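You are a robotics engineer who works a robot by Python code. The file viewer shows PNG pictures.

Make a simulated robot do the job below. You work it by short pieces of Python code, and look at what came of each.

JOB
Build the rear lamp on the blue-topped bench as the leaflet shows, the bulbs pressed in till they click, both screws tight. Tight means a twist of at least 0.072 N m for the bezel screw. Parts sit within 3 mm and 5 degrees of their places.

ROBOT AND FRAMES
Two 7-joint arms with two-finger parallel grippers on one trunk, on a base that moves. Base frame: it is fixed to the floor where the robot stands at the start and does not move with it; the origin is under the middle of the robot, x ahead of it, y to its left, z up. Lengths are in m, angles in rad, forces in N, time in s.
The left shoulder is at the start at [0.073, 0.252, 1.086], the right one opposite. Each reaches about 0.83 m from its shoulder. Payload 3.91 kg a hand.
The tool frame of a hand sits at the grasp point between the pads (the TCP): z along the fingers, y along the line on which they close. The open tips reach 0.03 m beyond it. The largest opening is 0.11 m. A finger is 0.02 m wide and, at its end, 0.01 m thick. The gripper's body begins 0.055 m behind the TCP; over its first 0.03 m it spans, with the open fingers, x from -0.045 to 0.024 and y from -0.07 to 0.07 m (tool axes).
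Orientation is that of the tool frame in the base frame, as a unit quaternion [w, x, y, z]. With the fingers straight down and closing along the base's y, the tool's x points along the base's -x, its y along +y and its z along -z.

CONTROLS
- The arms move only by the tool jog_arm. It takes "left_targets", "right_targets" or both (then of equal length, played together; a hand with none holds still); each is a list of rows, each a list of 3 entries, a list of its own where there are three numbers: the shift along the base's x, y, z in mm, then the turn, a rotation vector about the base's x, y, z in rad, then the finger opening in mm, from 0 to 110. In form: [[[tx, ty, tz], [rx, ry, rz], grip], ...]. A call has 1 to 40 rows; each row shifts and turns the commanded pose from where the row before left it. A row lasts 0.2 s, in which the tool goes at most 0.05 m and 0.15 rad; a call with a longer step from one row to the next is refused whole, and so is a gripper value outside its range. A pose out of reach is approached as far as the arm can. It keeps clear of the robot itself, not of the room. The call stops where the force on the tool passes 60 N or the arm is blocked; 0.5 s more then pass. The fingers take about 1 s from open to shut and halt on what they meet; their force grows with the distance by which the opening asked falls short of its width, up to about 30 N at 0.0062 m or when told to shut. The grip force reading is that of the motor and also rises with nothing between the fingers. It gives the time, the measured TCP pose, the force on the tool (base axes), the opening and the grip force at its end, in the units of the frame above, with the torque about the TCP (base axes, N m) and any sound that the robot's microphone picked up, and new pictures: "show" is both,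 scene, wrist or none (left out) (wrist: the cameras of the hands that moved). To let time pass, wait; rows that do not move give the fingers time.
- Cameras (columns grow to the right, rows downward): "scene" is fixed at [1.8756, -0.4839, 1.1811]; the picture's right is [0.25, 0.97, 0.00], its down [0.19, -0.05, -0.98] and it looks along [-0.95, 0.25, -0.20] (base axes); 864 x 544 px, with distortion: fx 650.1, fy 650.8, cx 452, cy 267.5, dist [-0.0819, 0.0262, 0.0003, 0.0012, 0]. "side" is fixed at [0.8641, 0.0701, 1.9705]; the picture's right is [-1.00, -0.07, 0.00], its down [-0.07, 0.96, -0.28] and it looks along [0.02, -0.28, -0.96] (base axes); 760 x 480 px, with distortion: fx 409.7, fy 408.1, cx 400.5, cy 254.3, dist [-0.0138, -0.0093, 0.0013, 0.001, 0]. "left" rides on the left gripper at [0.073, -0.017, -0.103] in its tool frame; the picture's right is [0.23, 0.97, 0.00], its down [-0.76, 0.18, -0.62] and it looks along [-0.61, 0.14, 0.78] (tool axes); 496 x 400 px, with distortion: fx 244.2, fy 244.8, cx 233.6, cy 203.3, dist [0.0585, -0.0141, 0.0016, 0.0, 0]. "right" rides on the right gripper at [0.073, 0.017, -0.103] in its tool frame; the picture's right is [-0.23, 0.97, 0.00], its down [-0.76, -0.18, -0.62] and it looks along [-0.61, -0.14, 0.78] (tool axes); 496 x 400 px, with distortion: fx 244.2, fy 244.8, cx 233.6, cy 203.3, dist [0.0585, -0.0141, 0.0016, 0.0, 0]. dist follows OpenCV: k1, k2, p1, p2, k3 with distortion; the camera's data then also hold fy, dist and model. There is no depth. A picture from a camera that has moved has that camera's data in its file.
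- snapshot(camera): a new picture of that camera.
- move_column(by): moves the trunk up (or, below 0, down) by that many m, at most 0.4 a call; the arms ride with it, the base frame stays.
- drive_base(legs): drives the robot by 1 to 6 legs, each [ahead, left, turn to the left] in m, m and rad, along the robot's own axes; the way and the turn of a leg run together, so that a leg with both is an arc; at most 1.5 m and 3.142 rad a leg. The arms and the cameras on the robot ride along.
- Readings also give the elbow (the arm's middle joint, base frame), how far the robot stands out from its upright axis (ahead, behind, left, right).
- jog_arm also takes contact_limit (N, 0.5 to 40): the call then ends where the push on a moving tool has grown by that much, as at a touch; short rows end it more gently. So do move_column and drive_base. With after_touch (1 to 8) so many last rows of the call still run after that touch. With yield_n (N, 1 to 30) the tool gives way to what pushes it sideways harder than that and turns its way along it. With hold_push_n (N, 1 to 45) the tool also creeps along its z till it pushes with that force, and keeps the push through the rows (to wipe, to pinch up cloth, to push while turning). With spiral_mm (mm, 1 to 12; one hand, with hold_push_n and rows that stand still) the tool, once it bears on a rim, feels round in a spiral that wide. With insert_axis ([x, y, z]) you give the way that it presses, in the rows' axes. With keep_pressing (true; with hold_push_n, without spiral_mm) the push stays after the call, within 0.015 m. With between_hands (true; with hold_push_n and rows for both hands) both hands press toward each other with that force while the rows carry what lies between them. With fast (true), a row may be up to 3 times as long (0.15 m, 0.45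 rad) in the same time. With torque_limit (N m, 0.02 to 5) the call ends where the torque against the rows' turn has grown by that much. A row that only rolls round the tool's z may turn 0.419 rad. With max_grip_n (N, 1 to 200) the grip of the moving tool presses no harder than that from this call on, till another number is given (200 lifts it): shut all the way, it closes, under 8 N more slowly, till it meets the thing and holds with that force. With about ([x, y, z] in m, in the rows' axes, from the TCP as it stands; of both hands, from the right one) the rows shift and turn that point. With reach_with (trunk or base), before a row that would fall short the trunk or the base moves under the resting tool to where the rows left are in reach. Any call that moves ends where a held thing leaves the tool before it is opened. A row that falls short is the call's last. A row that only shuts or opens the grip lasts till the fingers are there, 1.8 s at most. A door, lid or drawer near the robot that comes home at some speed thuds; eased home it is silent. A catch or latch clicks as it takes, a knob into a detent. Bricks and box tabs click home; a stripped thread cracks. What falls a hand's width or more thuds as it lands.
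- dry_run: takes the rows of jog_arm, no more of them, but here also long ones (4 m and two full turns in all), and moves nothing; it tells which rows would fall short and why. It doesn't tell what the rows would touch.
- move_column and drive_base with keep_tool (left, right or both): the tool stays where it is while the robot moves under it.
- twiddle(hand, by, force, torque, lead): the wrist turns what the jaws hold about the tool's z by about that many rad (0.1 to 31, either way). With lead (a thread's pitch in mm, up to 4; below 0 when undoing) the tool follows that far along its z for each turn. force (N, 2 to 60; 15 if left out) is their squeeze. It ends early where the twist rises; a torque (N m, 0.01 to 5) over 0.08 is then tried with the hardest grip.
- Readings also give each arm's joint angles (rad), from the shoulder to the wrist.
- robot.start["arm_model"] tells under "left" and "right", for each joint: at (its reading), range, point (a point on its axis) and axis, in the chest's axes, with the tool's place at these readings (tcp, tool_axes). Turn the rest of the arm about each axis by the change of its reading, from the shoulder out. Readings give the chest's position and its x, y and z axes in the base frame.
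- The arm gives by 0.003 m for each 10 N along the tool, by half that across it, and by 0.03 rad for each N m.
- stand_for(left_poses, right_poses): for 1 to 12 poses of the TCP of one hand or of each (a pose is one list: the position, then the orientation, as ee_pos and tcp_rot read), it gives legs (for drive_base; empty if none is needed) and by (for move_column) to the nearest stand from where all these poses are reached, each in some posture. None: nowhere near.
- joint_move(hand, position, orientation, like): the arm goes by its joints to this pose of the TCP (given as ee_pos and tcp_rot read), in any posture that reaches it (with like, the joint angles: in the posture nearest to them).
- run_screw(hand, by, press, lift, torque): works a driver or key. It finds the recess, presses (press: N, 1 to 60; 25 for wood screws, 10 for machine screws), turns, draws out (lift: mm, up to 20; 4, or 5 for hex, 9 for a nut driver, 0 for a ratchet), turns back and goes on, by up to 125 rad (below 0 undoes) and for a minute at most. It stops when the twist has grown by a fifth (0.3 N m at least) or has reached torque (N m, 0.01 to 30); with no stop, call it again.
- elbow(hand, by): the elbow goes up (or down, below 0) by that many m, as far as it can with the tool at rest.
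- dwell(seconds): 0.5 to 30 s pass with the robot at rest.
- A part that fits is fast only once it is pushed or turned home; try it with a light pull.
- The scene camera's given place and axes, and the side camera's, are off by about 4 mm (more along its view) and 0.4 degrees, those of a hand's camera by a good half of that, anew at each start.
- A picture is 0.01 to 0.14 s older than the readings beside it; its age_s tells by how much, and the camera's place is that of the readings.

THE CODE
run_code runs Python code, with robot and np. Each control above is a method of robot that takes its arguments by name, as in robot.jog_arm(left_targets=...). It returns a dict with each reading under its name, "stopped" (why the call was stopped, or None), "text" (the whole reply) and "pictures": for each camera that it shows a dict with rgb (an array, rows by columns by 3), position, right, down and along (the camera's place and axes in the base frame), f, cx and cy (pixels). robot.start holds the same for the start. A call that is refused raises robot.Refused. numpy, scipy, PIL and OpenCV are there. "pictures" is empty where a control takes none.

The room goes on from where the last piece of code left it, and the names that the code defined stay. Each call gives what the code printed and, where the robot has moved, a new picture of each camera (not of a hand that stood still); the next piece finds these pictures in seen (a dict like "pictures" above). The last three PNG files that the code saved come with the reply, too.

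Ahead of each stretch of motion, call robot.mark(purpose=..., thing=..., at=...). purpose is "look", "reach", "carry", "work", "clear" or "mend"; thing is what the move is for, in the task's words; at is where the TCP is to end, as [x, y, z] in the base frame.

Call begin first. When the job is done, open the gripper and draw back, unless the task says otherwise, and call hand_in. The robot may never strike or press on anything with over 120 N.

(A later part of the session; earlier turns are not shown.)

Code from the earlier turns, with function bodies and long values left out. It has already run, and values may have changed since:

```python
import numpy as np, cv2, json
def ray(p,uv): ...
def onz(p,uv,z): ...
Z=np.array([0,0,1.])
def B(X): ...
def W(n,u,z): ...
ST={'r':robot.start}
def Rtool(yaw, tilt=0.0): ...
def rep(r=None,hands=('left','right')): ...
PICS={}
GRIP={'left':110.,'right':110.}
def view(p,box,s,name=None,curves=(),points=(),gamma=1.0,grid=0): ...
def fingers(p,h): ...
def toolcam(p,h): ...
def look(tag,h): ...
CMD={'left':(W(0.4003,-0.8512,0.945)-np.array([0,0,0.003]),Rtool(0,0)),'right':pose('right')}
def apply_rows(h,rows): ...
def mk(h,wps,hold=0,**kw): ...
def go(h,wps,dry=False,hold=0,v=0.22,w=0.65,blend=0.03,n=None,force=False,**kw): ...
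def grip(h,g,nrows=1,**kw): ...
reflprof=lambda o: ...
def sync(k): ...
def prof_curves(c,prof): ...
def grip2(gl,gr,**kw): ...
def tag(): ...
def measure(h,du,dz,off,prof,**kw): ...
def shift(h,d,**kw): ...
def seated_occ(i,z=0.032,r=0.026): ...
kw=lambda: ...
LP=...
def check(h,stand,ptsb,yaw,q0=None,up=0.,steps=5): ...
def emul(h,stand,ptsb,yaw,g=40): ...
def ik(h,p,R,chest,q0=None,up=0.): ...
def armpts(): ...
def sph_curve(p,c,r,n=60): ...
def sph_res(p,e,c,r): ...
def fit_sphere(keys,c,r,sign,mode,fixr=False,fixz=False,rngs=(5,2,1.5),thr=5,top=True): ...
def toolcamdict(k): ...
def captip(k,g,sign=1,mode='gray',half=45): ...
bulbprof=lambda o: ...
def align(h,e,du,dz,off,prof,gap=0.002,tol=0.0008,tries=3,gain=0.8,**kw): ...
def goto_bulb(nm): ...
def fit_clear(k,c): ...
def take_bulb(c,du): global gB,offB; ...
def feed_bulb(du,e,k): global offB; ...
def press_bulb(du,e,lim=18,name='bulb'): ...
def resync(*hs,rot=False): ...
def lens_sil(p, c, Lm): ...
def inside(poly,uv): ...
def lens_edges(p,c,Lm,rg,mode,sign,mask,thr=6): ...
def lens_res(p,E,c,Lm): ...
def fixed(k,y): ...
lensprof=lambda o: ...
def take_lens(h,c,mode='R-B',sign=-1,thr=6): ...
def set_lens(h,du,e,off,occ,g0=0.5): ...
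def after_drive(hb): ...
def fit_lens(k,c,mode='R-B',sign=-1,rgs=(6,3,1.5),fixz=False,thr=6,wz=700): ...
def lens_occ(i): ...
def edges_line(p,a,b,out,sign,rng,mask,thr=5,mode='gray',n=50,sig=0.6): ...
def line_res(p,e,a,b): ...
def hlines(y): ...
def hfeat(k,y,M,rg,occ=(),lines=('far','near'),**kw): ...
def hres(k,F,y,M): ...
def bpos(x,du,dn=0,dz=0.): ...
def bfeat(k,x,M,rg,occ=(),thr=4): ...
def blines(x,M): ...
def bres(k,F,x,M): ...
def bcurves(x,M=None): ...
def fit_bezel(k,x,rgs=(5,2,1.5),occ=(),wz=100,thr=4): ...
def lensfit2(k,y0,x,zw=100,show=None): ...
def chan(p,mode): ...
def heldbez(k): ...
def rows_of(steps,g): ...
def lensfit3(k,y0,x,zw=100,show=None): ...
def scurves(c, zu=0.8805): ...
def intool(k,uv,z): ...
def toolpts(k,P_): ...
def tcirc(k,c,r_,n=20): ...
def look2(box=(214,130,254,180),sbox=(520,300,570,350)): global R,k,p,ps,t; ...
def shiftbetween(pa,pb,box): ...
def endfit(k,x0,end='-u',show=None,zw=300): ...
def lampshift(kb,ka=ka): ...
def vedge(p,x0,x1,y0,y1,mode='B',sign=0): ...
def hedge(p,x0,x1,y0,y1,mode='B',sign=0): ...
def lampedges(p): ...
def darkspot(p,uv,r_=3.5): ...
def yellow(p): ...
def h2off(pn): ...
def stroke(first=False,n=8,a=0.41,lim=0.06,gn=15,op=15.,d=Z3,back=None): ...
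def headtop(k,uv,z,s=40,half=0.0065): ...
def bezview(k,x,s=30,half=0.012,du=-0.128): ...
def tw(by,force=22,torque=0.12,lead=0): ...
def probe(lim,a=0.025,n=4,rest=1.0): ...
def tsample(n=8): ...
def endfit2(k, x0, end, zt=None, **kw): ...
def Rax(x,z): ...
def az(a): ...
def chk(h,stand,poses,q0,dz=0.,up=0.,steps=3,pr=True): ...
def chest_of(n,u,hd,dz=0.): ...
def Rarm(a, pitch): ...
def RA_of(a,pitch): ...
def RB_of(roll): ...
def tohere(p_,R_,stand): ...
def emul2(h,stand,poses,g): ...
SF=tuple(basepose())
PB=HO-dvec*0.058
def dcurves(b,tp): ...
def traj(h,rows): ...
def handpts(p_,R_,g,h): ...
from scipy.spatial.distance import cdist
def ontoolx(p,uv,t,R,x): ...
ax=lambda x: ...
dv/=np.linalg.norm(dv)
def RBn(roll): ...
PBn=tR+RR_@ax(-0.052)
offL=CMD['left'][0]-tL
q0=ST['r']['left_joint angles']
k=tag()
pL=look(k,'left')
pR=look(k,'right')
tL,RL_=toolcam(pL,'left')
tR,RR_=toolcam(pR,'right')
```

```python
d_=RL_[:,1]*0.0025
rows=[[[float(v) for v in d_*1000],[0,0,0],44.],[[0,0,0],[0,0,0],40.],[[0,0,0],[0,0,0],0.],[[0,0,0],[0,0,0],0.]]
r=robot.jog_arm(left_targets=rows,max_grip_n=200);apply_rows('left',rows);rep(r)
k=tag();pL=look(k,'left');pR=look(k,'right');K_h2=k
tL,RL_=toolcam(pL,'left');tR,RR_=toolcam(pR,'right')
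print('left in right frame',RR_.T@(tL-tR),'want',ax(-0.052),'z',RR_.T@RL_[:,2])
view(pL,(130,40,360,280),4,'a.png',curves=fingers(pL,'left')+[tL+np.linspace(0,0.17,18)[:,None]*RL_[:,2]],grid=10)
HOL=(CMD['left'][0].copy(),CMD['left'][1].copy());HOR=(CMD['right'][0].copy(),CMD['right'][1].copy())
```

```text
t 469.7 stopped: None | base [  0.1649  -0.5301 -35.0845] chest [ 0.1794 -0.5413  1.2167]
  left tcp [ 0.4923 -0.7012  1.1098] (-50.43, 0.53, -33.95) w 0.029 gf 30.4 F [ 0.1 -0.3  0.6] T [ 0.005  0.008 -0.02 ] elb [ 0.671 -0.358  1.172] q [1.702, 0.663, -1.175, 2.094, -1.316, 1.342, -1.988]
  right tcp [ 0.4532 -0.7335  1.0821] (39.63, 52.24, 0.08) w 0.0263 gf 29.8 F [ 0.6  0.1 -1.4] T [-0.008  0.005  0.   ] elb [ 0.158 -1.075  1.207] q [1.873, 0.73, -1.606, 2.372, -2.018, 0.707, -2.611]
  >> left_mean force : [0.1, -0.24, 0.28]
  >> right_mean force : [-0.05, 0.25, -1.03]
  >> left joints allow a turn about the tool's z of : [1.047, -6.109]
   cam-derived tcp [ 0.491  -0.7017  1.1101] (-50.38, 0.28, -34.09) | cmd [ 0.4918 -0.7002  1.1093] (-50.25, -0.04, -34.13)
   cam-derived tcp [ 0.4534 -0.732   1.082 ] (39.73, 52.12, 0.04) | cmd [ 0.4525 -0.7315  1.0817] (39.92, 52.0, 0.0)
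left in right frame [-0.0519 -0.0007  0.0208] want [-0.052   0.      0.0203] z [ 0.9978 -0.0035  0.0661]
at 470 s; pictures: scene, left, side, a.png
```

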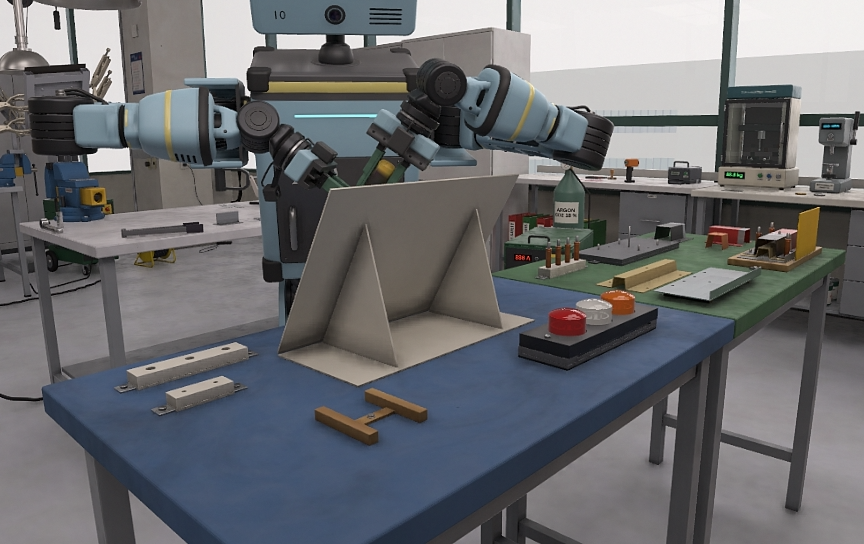

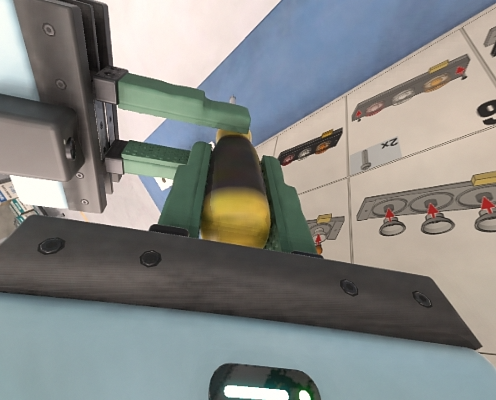

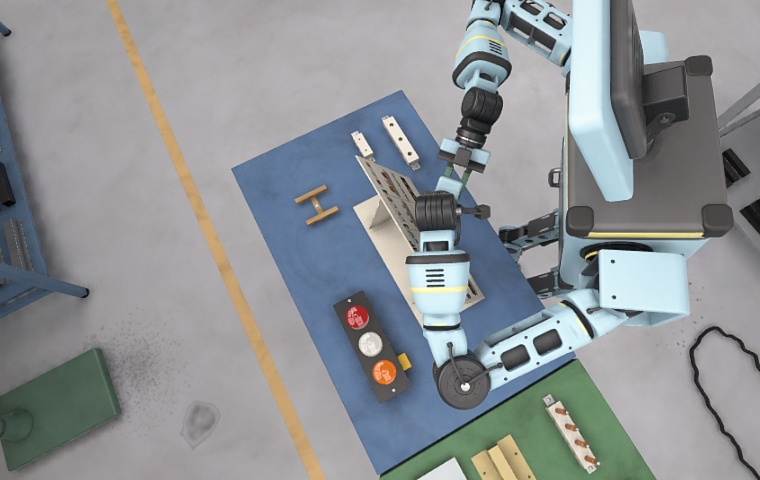

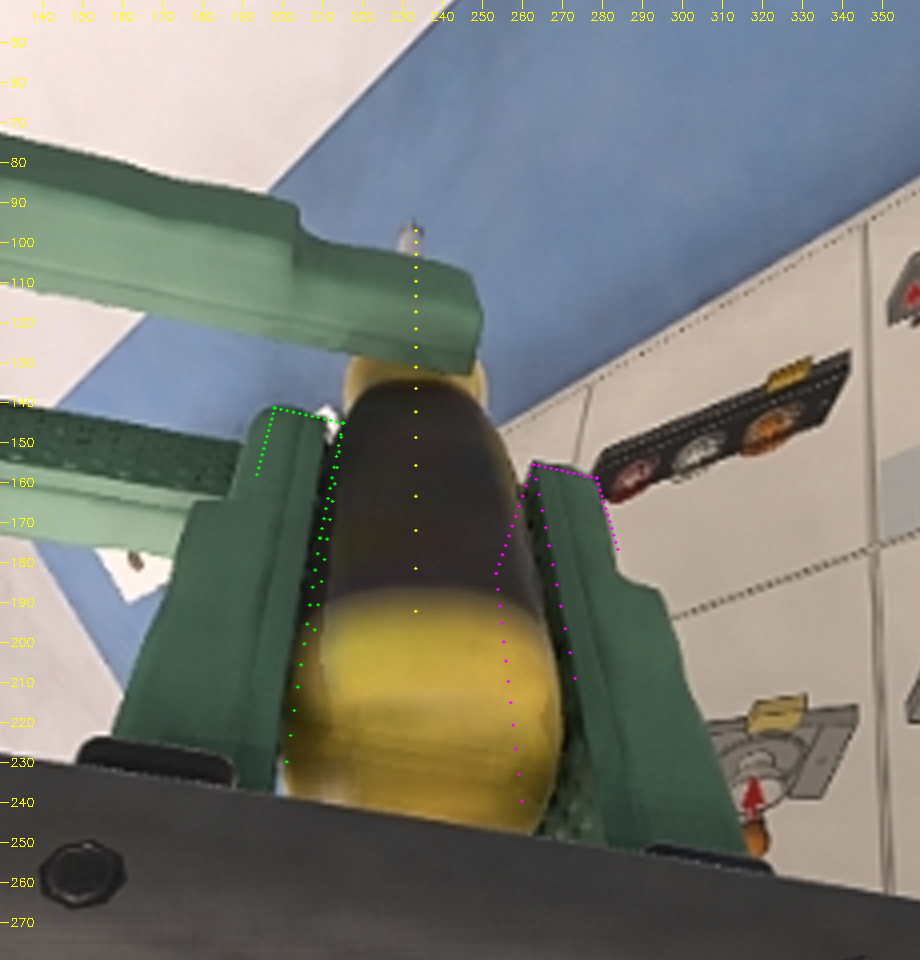

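```python
robot.mark(purpose='clear',thing='screwdriver (right hand lets go)',at=[float(v) for v in CMD['right'][0]-RR_[:,2]*0.03])
LT=0.176
h0=SF[2]
Rv=lambda a: Rtool(a,0)
wl=[(CMD['left'][0]-dv*0.05,None,None),(W(0.525,-0.58,1.21),Rv(h0+5),None),(W(0.56,-0.435,1.21),Rv(h0+40),None),(W(0.68,-0.385,1.17),Rv(h0+80),None),(W(0.803,-0.39,1.115),Rv(h0+120),None)]
rl=mk('left',wl);print(len(rl))
Rh=handpts(CMD['right'][0]-RR_[:,2]*0.03,CMD['right'][1],56,'right')
for pl,Rl,gl in traj('left',rl):
    L_=handpts(pl,Rl,29,'left');D_=pl+np.linspace(0.03,LT,30)[:,None]*Rl[:,2]
    LB=np.array([B(x) for x in L_]);DBp=np.array([B(x) for x in D_])
    print(B(pl),'L-R %.3f R-drv %.3f | L-leaf %.3f drv-leaf %.3f tip'%(cdist(L_,Rh).min(),cdist(Rh,D_).min(),cdist(LB,LP).min(),cdist(DBp,LP).min()),DBp[-1].round(3))
print(robot.dry_run(left_targets=rl)['text'])
r=go('right',[(None,None,50),(CMD['right'][0]-RR_[:,2]*0.002,None,56),(CMD['right'][0]-RR_[:,2]*0.03,None,56)],dry=True)
```

```text
24
[ 0.4992 -0.694   1.1235] L-R 0.033 R-drv 0.037 | L-leaf 0.033 drv-leaf 0.104 tip [ 0.423 -0.757  0.978]
[ 0.5112 -0.6802  1.148 ] L-R 0.061 R-drv 0.038 | L-leaf 0.043 drv-leaf 0.105 tip [ 0.436 -0.743  1.001]
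[ 0.5157 -0.662   1.1624] L-R 0.077 R-drv 0.047 | L-leaf 0.064 drv-leaf 0.091 tip [ 0.455 -0.716  1.006]
[ 0.5178 -0.6432  1.1733] L-R 0.092 R-drv 0.064 | L-leaf 0.083 drv-leaf 0.078 tip [ 0.472 -0.687  1.009]
[ 0.5199 -0.6245  1.1842] L-R 0.108 R-drv 0.086 | L-leaf 0.092 drv-leaf 0.067 tip [ 0.488 -0.657  1.014]
[ 0.5221 -0.6057  1.1951] L-R 0.125 R-drv 0.111 | L-leaf 0.096 drv-leaf 0.057 tip [ 0.504 -0.625  1.021]
[ 0.5244 -0.5865  1.2055] L-R 0.145 R-drv 0.139 | L-leaf 0.099 drv-leaf 0.048 tip [ 0.52  -0.592  1.03 ]
[ 0.5296 -0.5611  1.21  ] L-R 0.163 R-drv 0.167 | L-leaf 0.099 drv-leaf 0.041 tip [ 0.53  -0.561  1.034]
[ 0.5368 -0.5311  1.21  ] L-R 0.185 R-drv 0.196 | L-leaf 0.096 drv-leaf 0.035 tip [ 0.537 -0.531  1.034]
[ 0.544  -0.5011  1.21  ] L-R 0.209 R-drv 0.226 | L-leaf 0.093 drv-leaf 0.030 tip [ 0.544 -0.501  1.034]
[ 0.5513 -0.4711  1.21  ] L-R 0.235 R-drv 0.256 | L-leaf 0.092 drv-leaf 0.024 tip [ 0.551 -0.471  1.034]
[ 0.5599 -0.4431  1.2093] L-R 0.263 R-drv 0.284 | L-leaf 0.084 drv-leaf 0.037 tip [ 0.56  -0.443  1.033]
[ 0.5773 -0.4278  1.2042] L-R 0.277 R-drv 0.306 | L-leaf 0.072 drv-leaf 0.049 tip [ 0.577 -0.428  1.028]
[ 0.599  -0.4187  1.197 ] L-R 0.287 R-drv 0.325 | L-leaf 0.063 drv-leaf 0.058 tip [ 0.599 -0.419  1.021]
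[ 0.6207 -0.4097  1.1898] L-R 0.301 R-drv 0.344 | L-leaf 0.058 drv-leaf 0.067 tip [ 0.621 -0.41   1.014]
[ 0.6425 -0.4006  1.1825] L-R 0.319 R-drv 0.364 | L-leaf 0.064 drv-leaf 0.078 tip [ 0.642 -0.401  1.007]
[ 0.6642 -0.3916  1.1753] L-R 0.336 R-drv 0.384 | L-leaf 0.080 drv-leaf 0.093 tip [ 0.664 -0.392  0.999]
[ 0.6861 -0.386   1.1671] L-R 0.352 R-drv 0.402 | L-leaf 0.099 drv-leaf 0.109 tip [ 0.686 -0.386  0.991]
[ 0.7083 -0.3862  1.1573] L-R 0.361 R-drv 0.416 | L-leaf 0.112 drv-leaf 0.122 tip [ 0.708 -0.386  0.981]
[ 0.7306 -0.3871  1.1474] L-R 0.371 R-drv 0.431 | L-leaf 0.120 drv-leaf 0.137 tip [ 0.731 -0.387  0.971]
[ 0.7529 -0.388   1.1374] L-R 0.386 R-drv 0.446 | L-leaf 0.125 drv-leaf 0.154 tip [ 0.753 -0.388  0.961]
[ 0.7752 -0.3889  1.1274] L-R 0.404 R-drv 0.461 | L-leaf 0.124 drv-leaf 0.173 tip [ 0.775 -0.389  0.951]
[ 0.7941 -0.3896  1.119 ] L-R 0.416 R-drv 0.475 | L-leaf 0.129 drv-leaf 0.191 tip [ 0.794 -0.39   0.943]
[ 0.803 -0.39   1.115] L-R 0.420 R-drv 0.482 | L-leaf 0.132 drv-leaf 0.199 tip [ 0.803 -0.39   0.939]
every row is in reach
DRY 3 every row is in reach
at 470 s; pictures: scene, side
```

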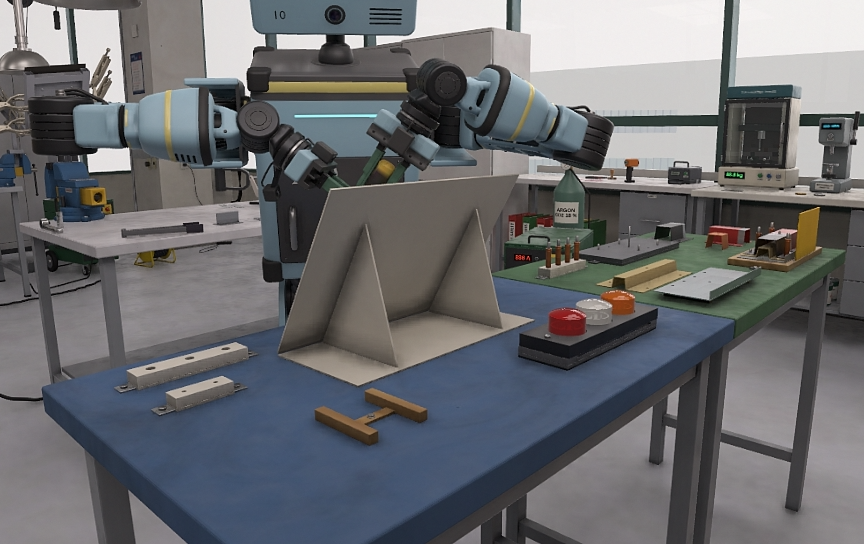

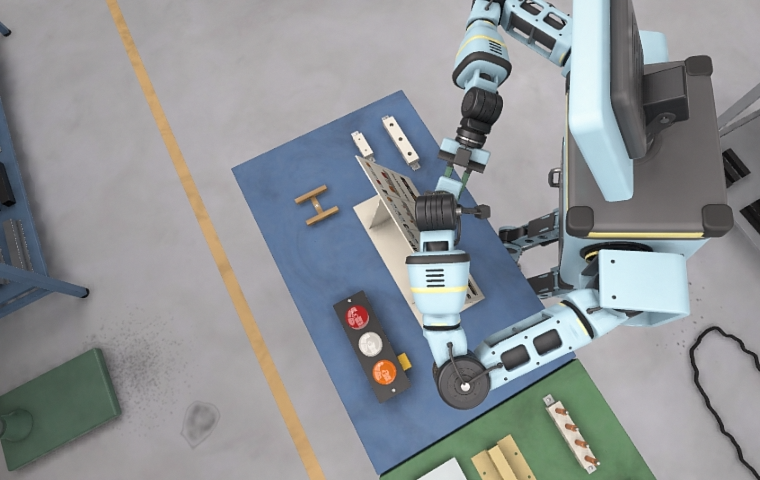

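```python
wl=[(CMD['left'][0]-dv*0.05,None,None),(W(0.515,-0.58,1.215),Rv(h0+5),None),(W(0.54,-0.43,1.22),Rv(h0+40),None),(W(0.68,-0.385,1.17),Rv(h0+80),None),(W(0.803,-0.39,1.115),Rv(h0+120),None)]
rl=mk('left',wl)
Rh=handpts(CMD['right'][0],CMD['right'][1],56,'right');o=[]
for pl,Rl,gl in traj('left',rl):
    L_=handpts(pl,Rl,29,'left');D_=pl+np.linspace(0.03,LT,30)[:,None]*Rl[:,2]
    LB=np.array([B(x) for x in L_]);DBp=np.array([B(x) for x in D_])
    o.append((cdist(L_,Rh).min(),cdist(Rh,D_).min(),cdist(LB,LP).min(),cdist(DBp,LP).min()))
print(np.min(o,0),robot.dry_run(left_targets=rl)['text'])
robot.mark(purpose='clear',thing='screwdriver (right hand lets go)',at=[float(v) for v in CMD['right'][0]])
r=grip('right',56)
k=tag();pL=look(k,'left');pR=look(k,'right');K_h3=k;rep()
tL,RL_=toolcam(pL,'left');tR,RR_=toolcam(pR,'right')
view(pL,(130,40,360,280),4,'a.png',curves=fingers(pL,'left')+[tL+np.linspace(0,0.17,18)[:,None]*RL_[:,2]],grid=10)
view(pR,(130,0,360,280),3.5,'b.png',curves=[tL+np.linspace(0,0.17,35)[:,None]*RL_[:,2]],grid=10)
```

```text
[0.0329 0.0198 0.0333 0.0435] every row is in reach
t 470.5 stopped: None | base [  0.1649  -0.5301 -35.0845] chest [ 0.1794 -0.5412  1.2167]
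  right tcp [ 0.4532 -0.7334  1.0822] (39.63, 52.24, 0.08) w 0.0564 gf 0.1 F [-0.   0.4  0.7] T [ 0.005  0.008 -0.04 ] elb [ 0.158 -1.075  1.207] q [1.873, 0.73, -1.606, 2.372, -2.018, 0.707, -2.611]
  >> left_mean force : [0.01, -0.17, 0.25]
  >> right_mean force : [0.02, -0.08, -0.28]
  >> right joints allow a turn about the tool's z of : [6.283, -1.396]
   cam-derived tcp [ 0.491  -0.7017  1.1097] (-50.36, 0.25, -33.99) | cmd [ 0.4918 -0.7002  1.1093] (-50.25, -0.04, -34.13)
   cam-derived tcp [ 0.4535 -0.7321  1.0821] (39.74, 52.12, 0.03) | cmd [ 0.4525 -0.7315  1.0817] (39.92, 52.0, 0.0)
t 470.5 stopped: None | base [  0.1649  -0.5301 -35.0845] chest [ 0.1794 -0.5412  1.2167]
  left tcp [ 0.4923 -0.7011  1.1094] (-50.19, 0.13, -33.85) w 0.029 gf 30.4 F [-0.4 -0.2 -0.1] T [ 0.05  -0.033 -0.01 ] elb [ 0.671 -0.358  1.172] q [1.702, 0.663, -1.175, 2.094, -1.318, 1.342, -1.986]
  right tcp [ 0.4532 -0.7334  1.0822] (39.63, 52.24, 0.08) w 0.0564 gf 0.1 F [-0.   0.4  0.7] T [ 0.005  0.008 -0.04 ] elb [ 0.158 -1.075  1.207] q [1.873, 0.73, -1.606, 2.372, -2.018, 0.707, -2.611]
  >> left_mean force : [0.01, -0.17, 0.25]
  >> right_mean force : [0.02, -0.08, -0.28]
  >> right joints allow a turn about the tool's z of : [6.283, -1.396]
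at 471 s; pictures: scene, right, side, a.png, b.png
```

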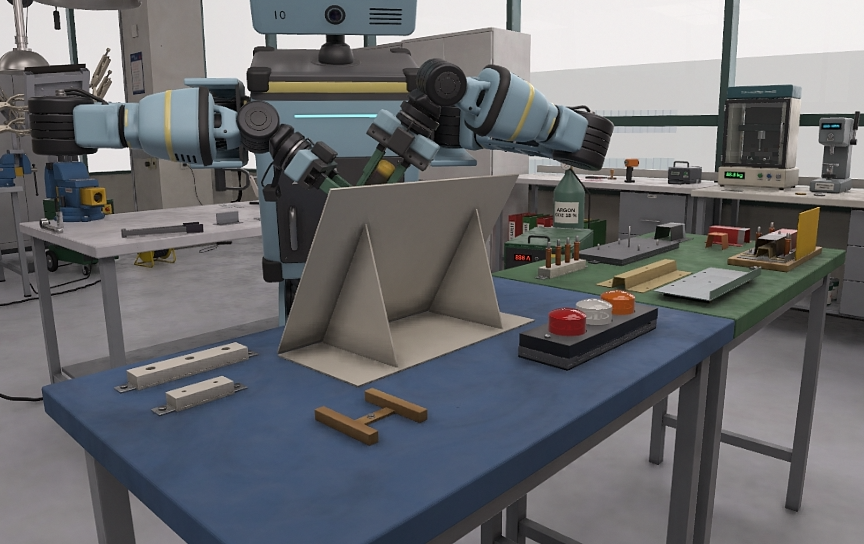

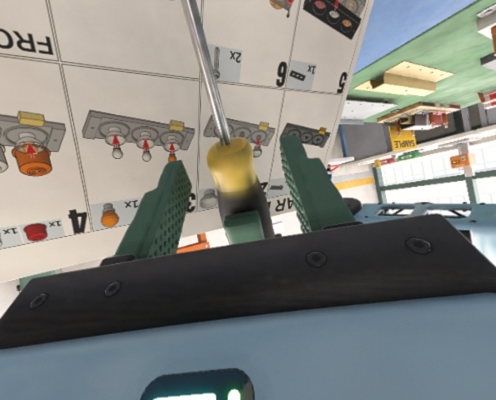

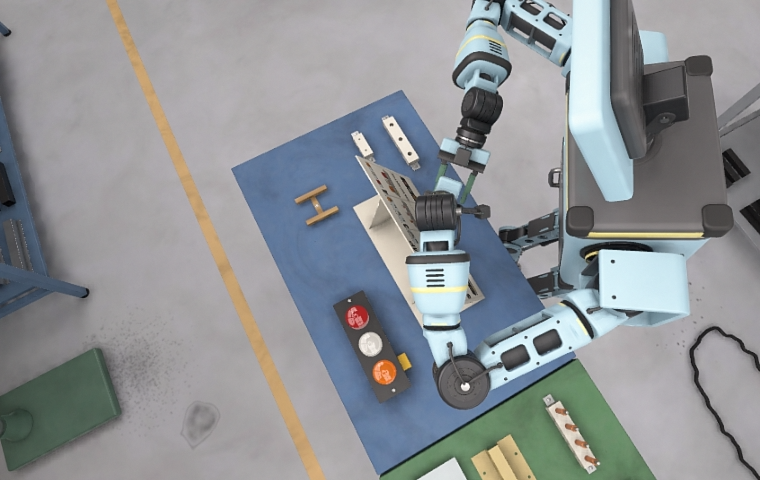

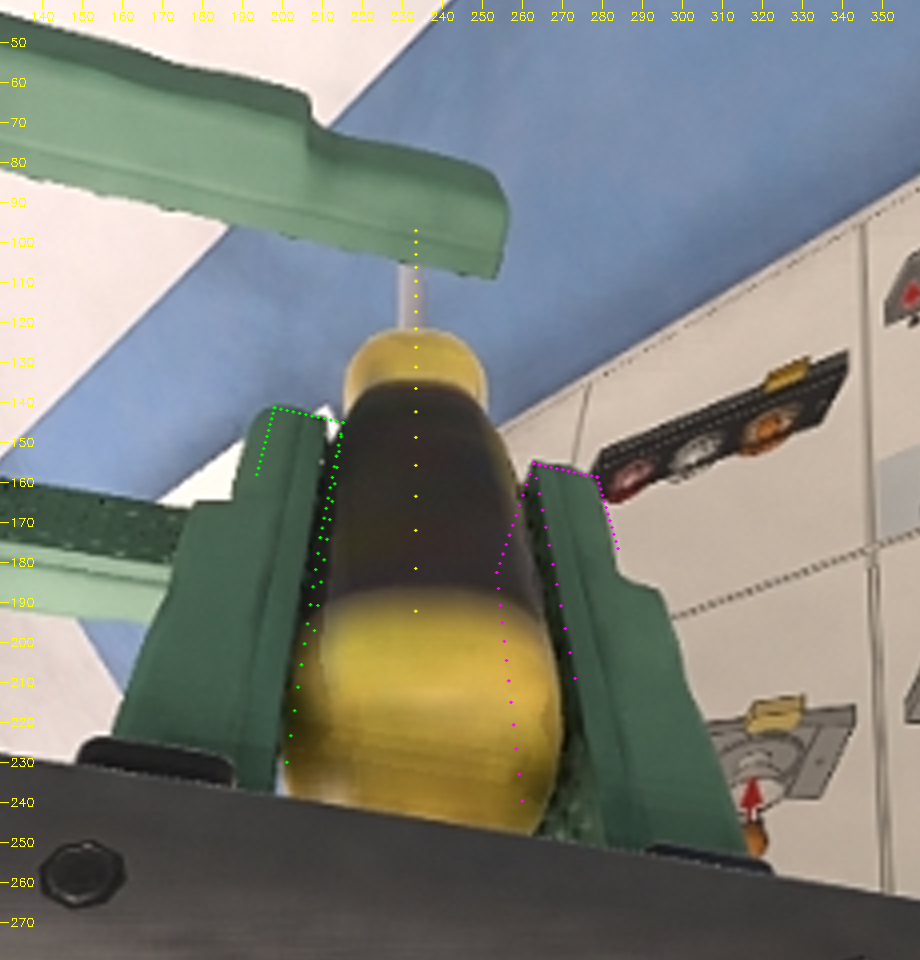

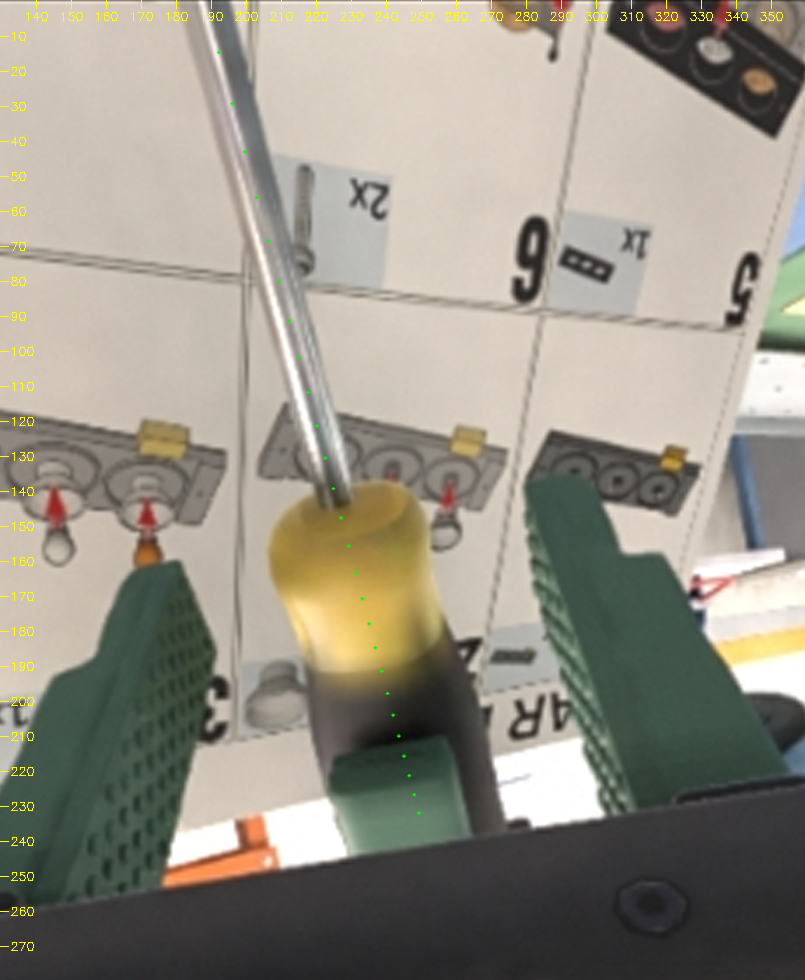

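```python
robot.mark(purpose='carry',thing='screwdriver (to the screw at the amber end)',at=[float(v) for v in W(0.803,-0.39,1.10)])
GRIP['left']=0.
wl[-1]=(W(0.803,-0.39,1.105),Rv(h0+120),None)
r=go('left',wl,hold=3)
k=tag();pL=look(k,'left');K_t0=k+'_left'
tL,RL_=toolcam(pL,'left')
pS=robot.snapshot(camera='scene')['pictures']['scene'];pD=robot.snapshot(camera='side')['pictures']['side']
H2=W(0.8027,-0.3907,0.8955);H1=W(0.7985,-0.6457,0.8925)
view(pL,(190,50,280,140),10,'a.png',points=[tL+RL_[:,2]*LT,H2],grid=10)
view(pS,(560,120,700,340),4.5,'b.png',points=[tL+RL_[:,2]*LT,H2,tL+RL_[:,2]*0.03],grid=10)
```

```text
t 476.0 stopped: None | base [  0.1649  -0.5301 -35.0845] chest [ 0.1795 -0.5402  1.2194]
  left tcp [ 0.8029 -0.3882  1.1073] (84.99, -0.2, -0.12) w 0.029 gf 30.2 F [ 0.9 -0.2 -1.1] T [-0.02   0.025  0.02 ] elb [ 0.613 -0.153  1.233] q [2.04, 1.312, -1.524, 1.677, -1.506, 1.77, -0.67]
  >> left_mean force : [0.23, 0.18, -0.88]
  >> right_mean force : [-0.08, 0.09, -0.42]
  >> left joints allow a turn about the tool's z of : [2.269, -3.665]
   cam-derived tcp [ 0.803 -0.39   1.106] (84.91, -0.14, -0.07) | cmd [ 0.803 -0.39   1.105] (84.92, 0.0, 0.0)
at 476 s; pictures: scene, left, side, a.png, b.png
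```

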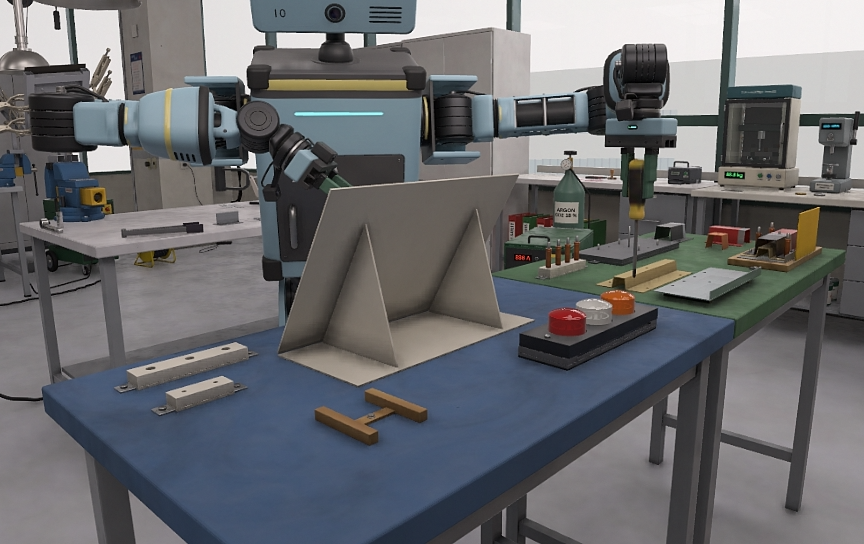

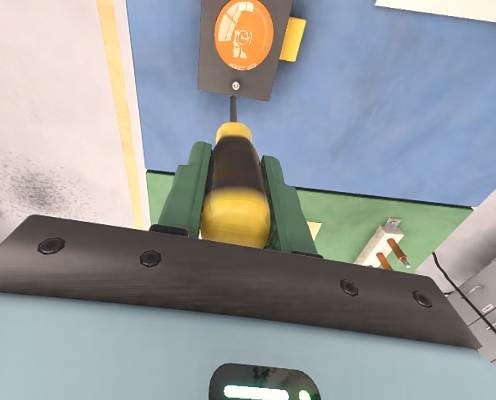

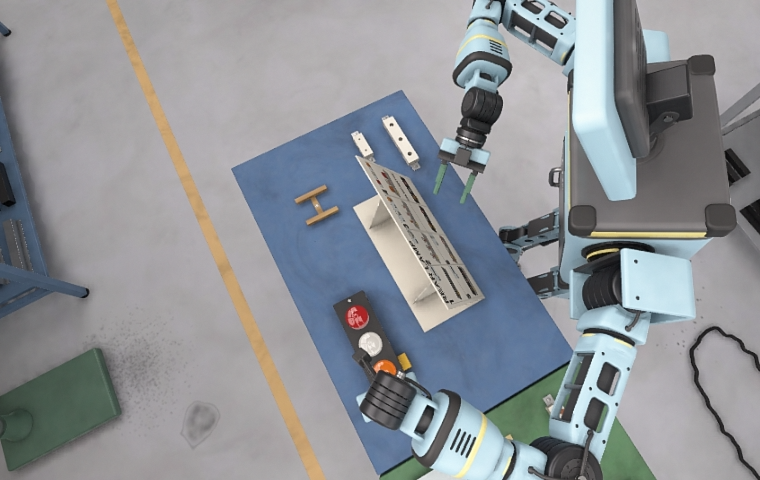

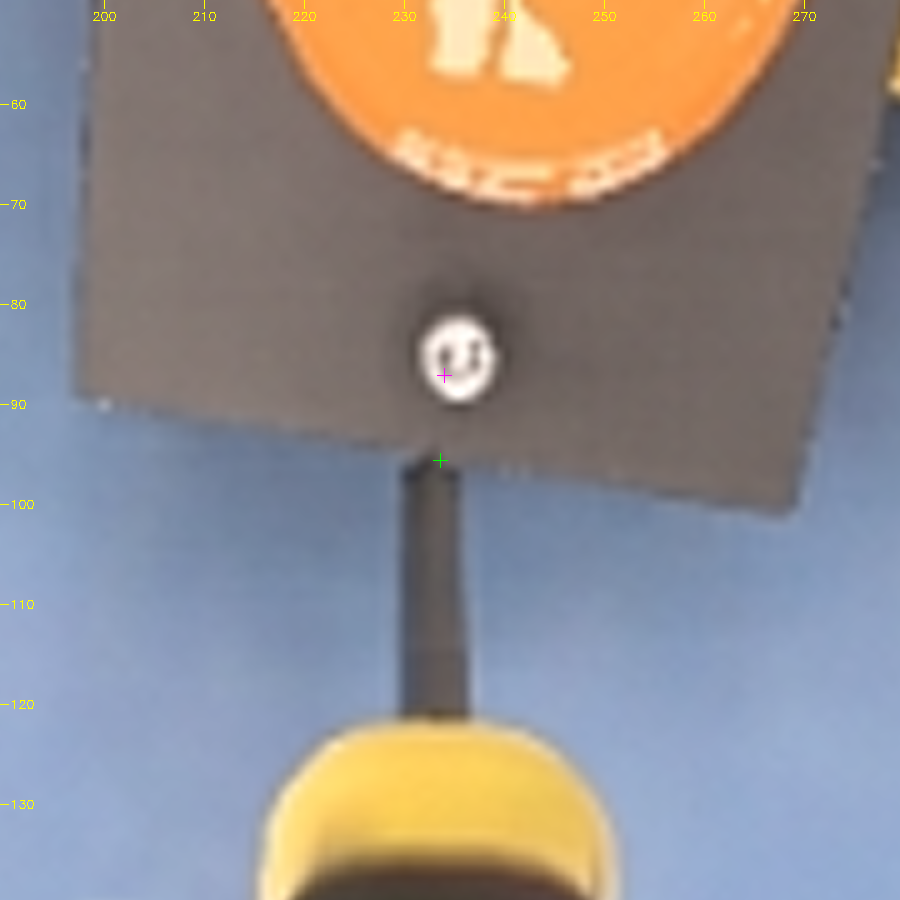

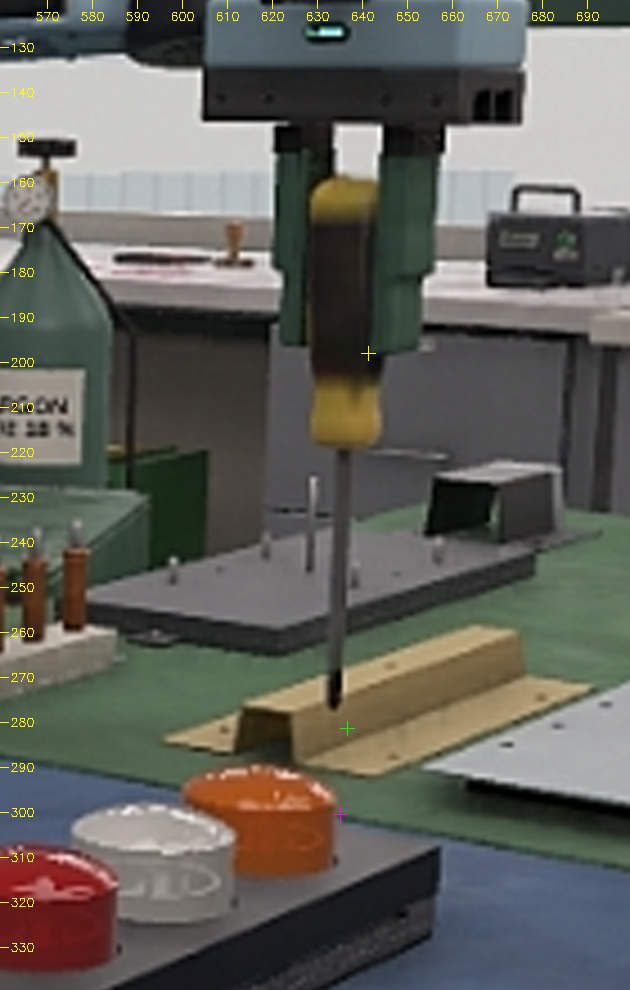

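```python
def ontoolz(p,uv,t,R,z):
    o,d=ray(p,uv);o=R.T@(o-t);d=R.T@d;return o+d*(z-o[2])/d[2]
LT=0.172
for uv,z in[((232.5,94.5),0.172),((232.6,97.5),0.162),((233.0,120),0.095)]: print(ontoolz(pL,uv,tL,RL_,z))
S2=onz(pL,(235.3,85.5),0.8945);print(B(S2))
view(PICS[K_h2+'_left'],(220,85,246,111),20,'a.png',grid=2)
view(pL,(220,75,246,105),20,'b.png',grid=2,gamma=0.7)
view(pS,(620,255,650,285),20,'c.png',grid=2)
```

```text
[ 0.0018 -0.0015  0.172 ]
[ 0.0016 -0.0014  0.162 ]
[ 0.0031 -0.0011  0.095 ]
[ 0.8014 -0.3923  0.8945]
at 476 s; pictures: a.png, b.png, c.png
```

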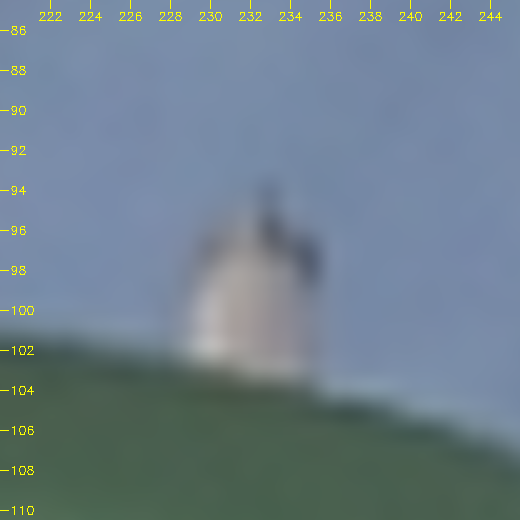

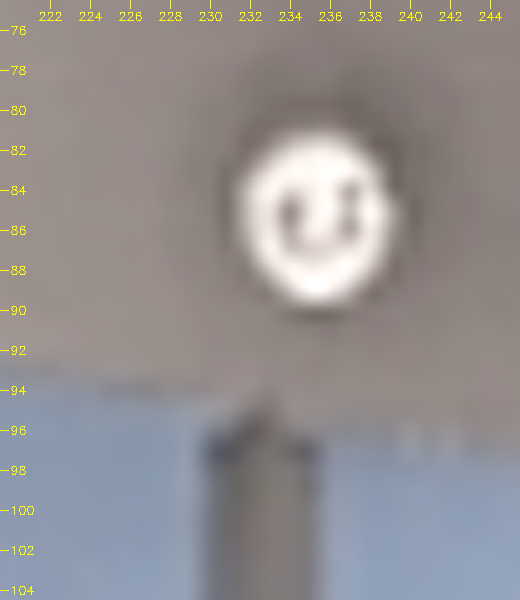

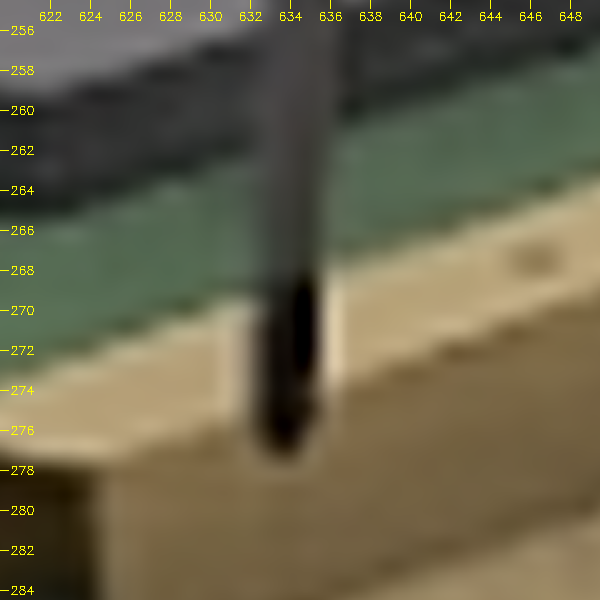

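```python
TIP=ontoolz(pL,(232.6,95.9),tL,RL_,LT);print(TIP)
tipw=tL+RL_@TIP
d_=S2-tipw;d_[2]=0.8955+0.0065-tipw[2];print(B(d_))
robot.mark(purpose='reach',thing='screw at the amber end (with the screwdriver)',at=[float(v) for v in tL+d_])
r=shift('left',d_,v=0.06,hold=2)
k=tag();pL=look(k,'left');K_t1=k+'_left'
tL,RL_=toolcam(pL,'left');tipw=tL+RL_@TIP;print('tip',B(tipw))
pS=robot.snapshot(camera='scene')['pictures']['scene']
view(pL,(218,80,248,110),24,'a.png',grid=2,points=[tipw,tipw-Z*(tipw[2]-0.8945)])
view(pS,(600,265,670,325),12,'b.png',grid=10)
```

```text
[ 0.0005 -0.0011  0.172 ]
[-0.0029 -0.0013 -0.032 ]
t 477.5 stopped: None | base [  0.1649  -0.5301 -35.0845] chest [ 0.1795 -0.5403  1.2194]
  left tcp [ 0.7997 -0.3921  1.0731] (84.99, -0.2, -0.12) w 0.029 gf 30.1 F [ 0.9  0.3 -0.6] T [0.022 0.034 0.02 ] elb [ 0.611 -0.153  1.226] q [1.974, 1.33, -1.543, 1.716, -1.529, 1.689, -0.654]
  >> left_mean force : [-0.05, 0.32, -0.89]
  >> right_mean force : [0.02, 0.08, 0.32]
  >> left joints allow a turn about the tool's z of : [2.269, -3.665]
   cam-derived tcp [ 0.7989 -0.3919  1.0737] (84.99, -0.11, -0.09) | cmd [ 0.8001 -0.3913  1.073 ] (84.92, 0.0, 0.0)
tip [ 0.8002 -0.3928  0.9017]
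at 478 s; pictures: scene, left, side, a.png, b.png
```

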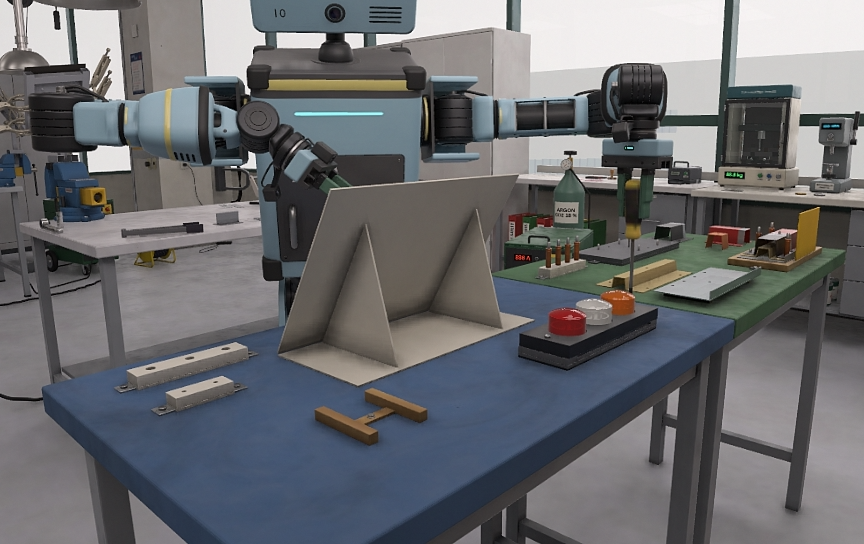

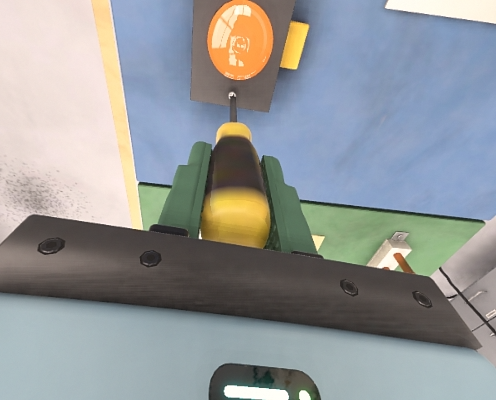

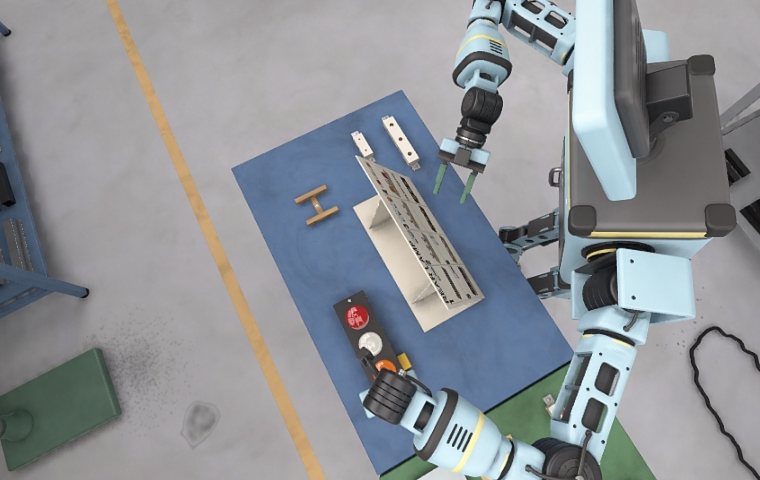

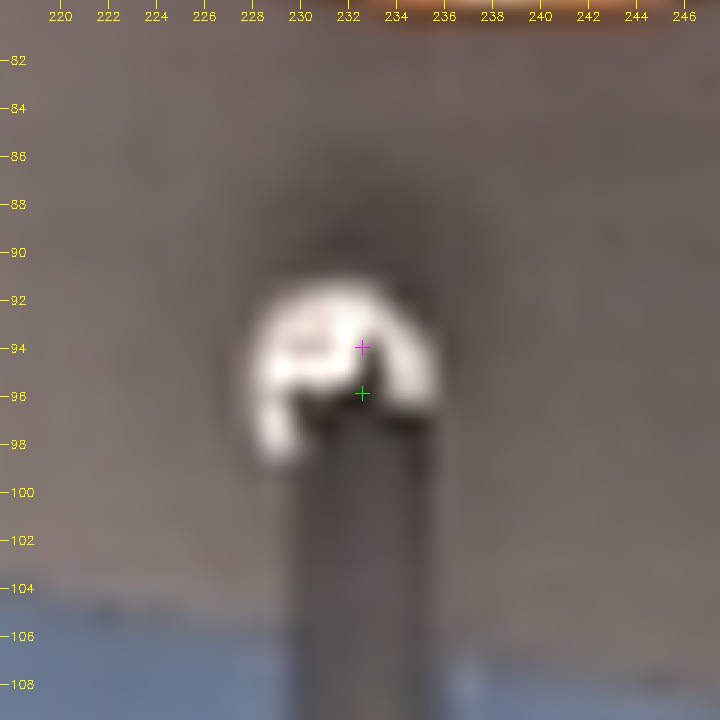

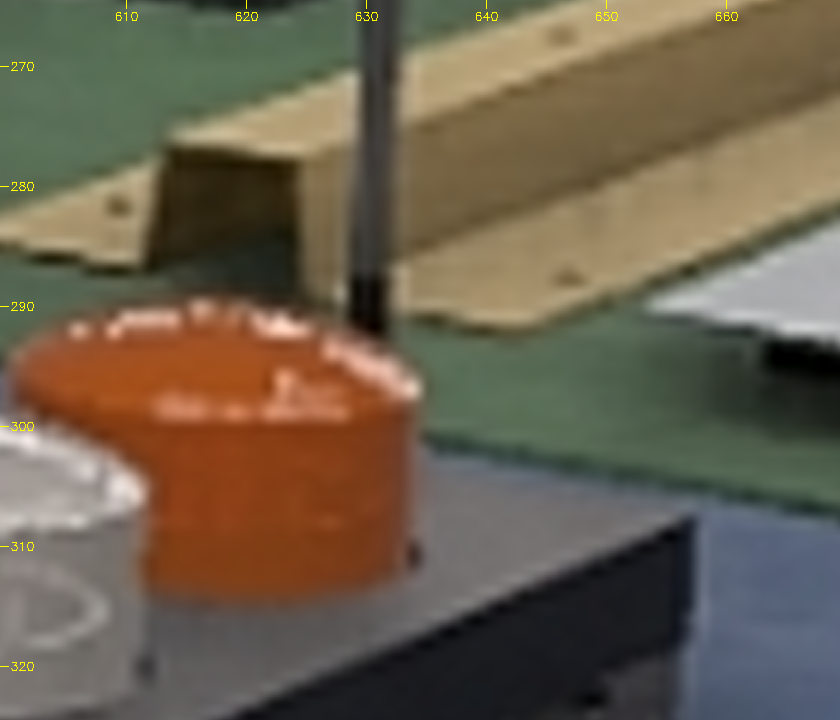

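```python
S2=onz(pL,(231.8,95.6),0.8945);d_=S2-tipw;d_[2]=0;print(B(S2),B(d_))
r=shift('left',d_*0.8,hold=1)
k=tag();pL=look(k,'left');K_t2=k+'_left'
tL,RL_=toolcam(pL,'left');tipw=tL+RL_@TIP;print('tip',B(tipw))
view(pL,(218,80,248,110),24,'a.png',grid=2,points=[tipw,tipw-Z*(tipw[2]-0.8945)])
```

```text
[ 0.8009 -0.3911  0.8945] [0.0007 0.0017 0.    ]
t 478.5 stopped: None | base [  0.1649  -0.5301 -35.0845] chest [ 0.1795 -0.5403  1.2194]
  left tcp [ 0.8002 -0.3904  1.0735] (84.99, -0.2, -0.12) w 0.029 gf 30.2 F [-0.3 -0.3 -1.2] T [-0.028 -0.006  0.   ] elb [ 0.612 -0.151  1.225] q [1.974, 1.332, -1.541, 1.714, -1.529, 1.689, -0.658]
  >> left joints allow a turn about the tool's z of : [2.269, -3.665]
   cam-derived tcp [ 0.801  -0.3906  1.0728] (84.93, -0.15, -0.1) | cmd [ 0.8006 -0.3899  1.073 ] (84.92, 0.0, 0.0)
tip [ 0.8024 -0.3916  0.9008]
at 479 s; pictures: scene, side, a.png
```

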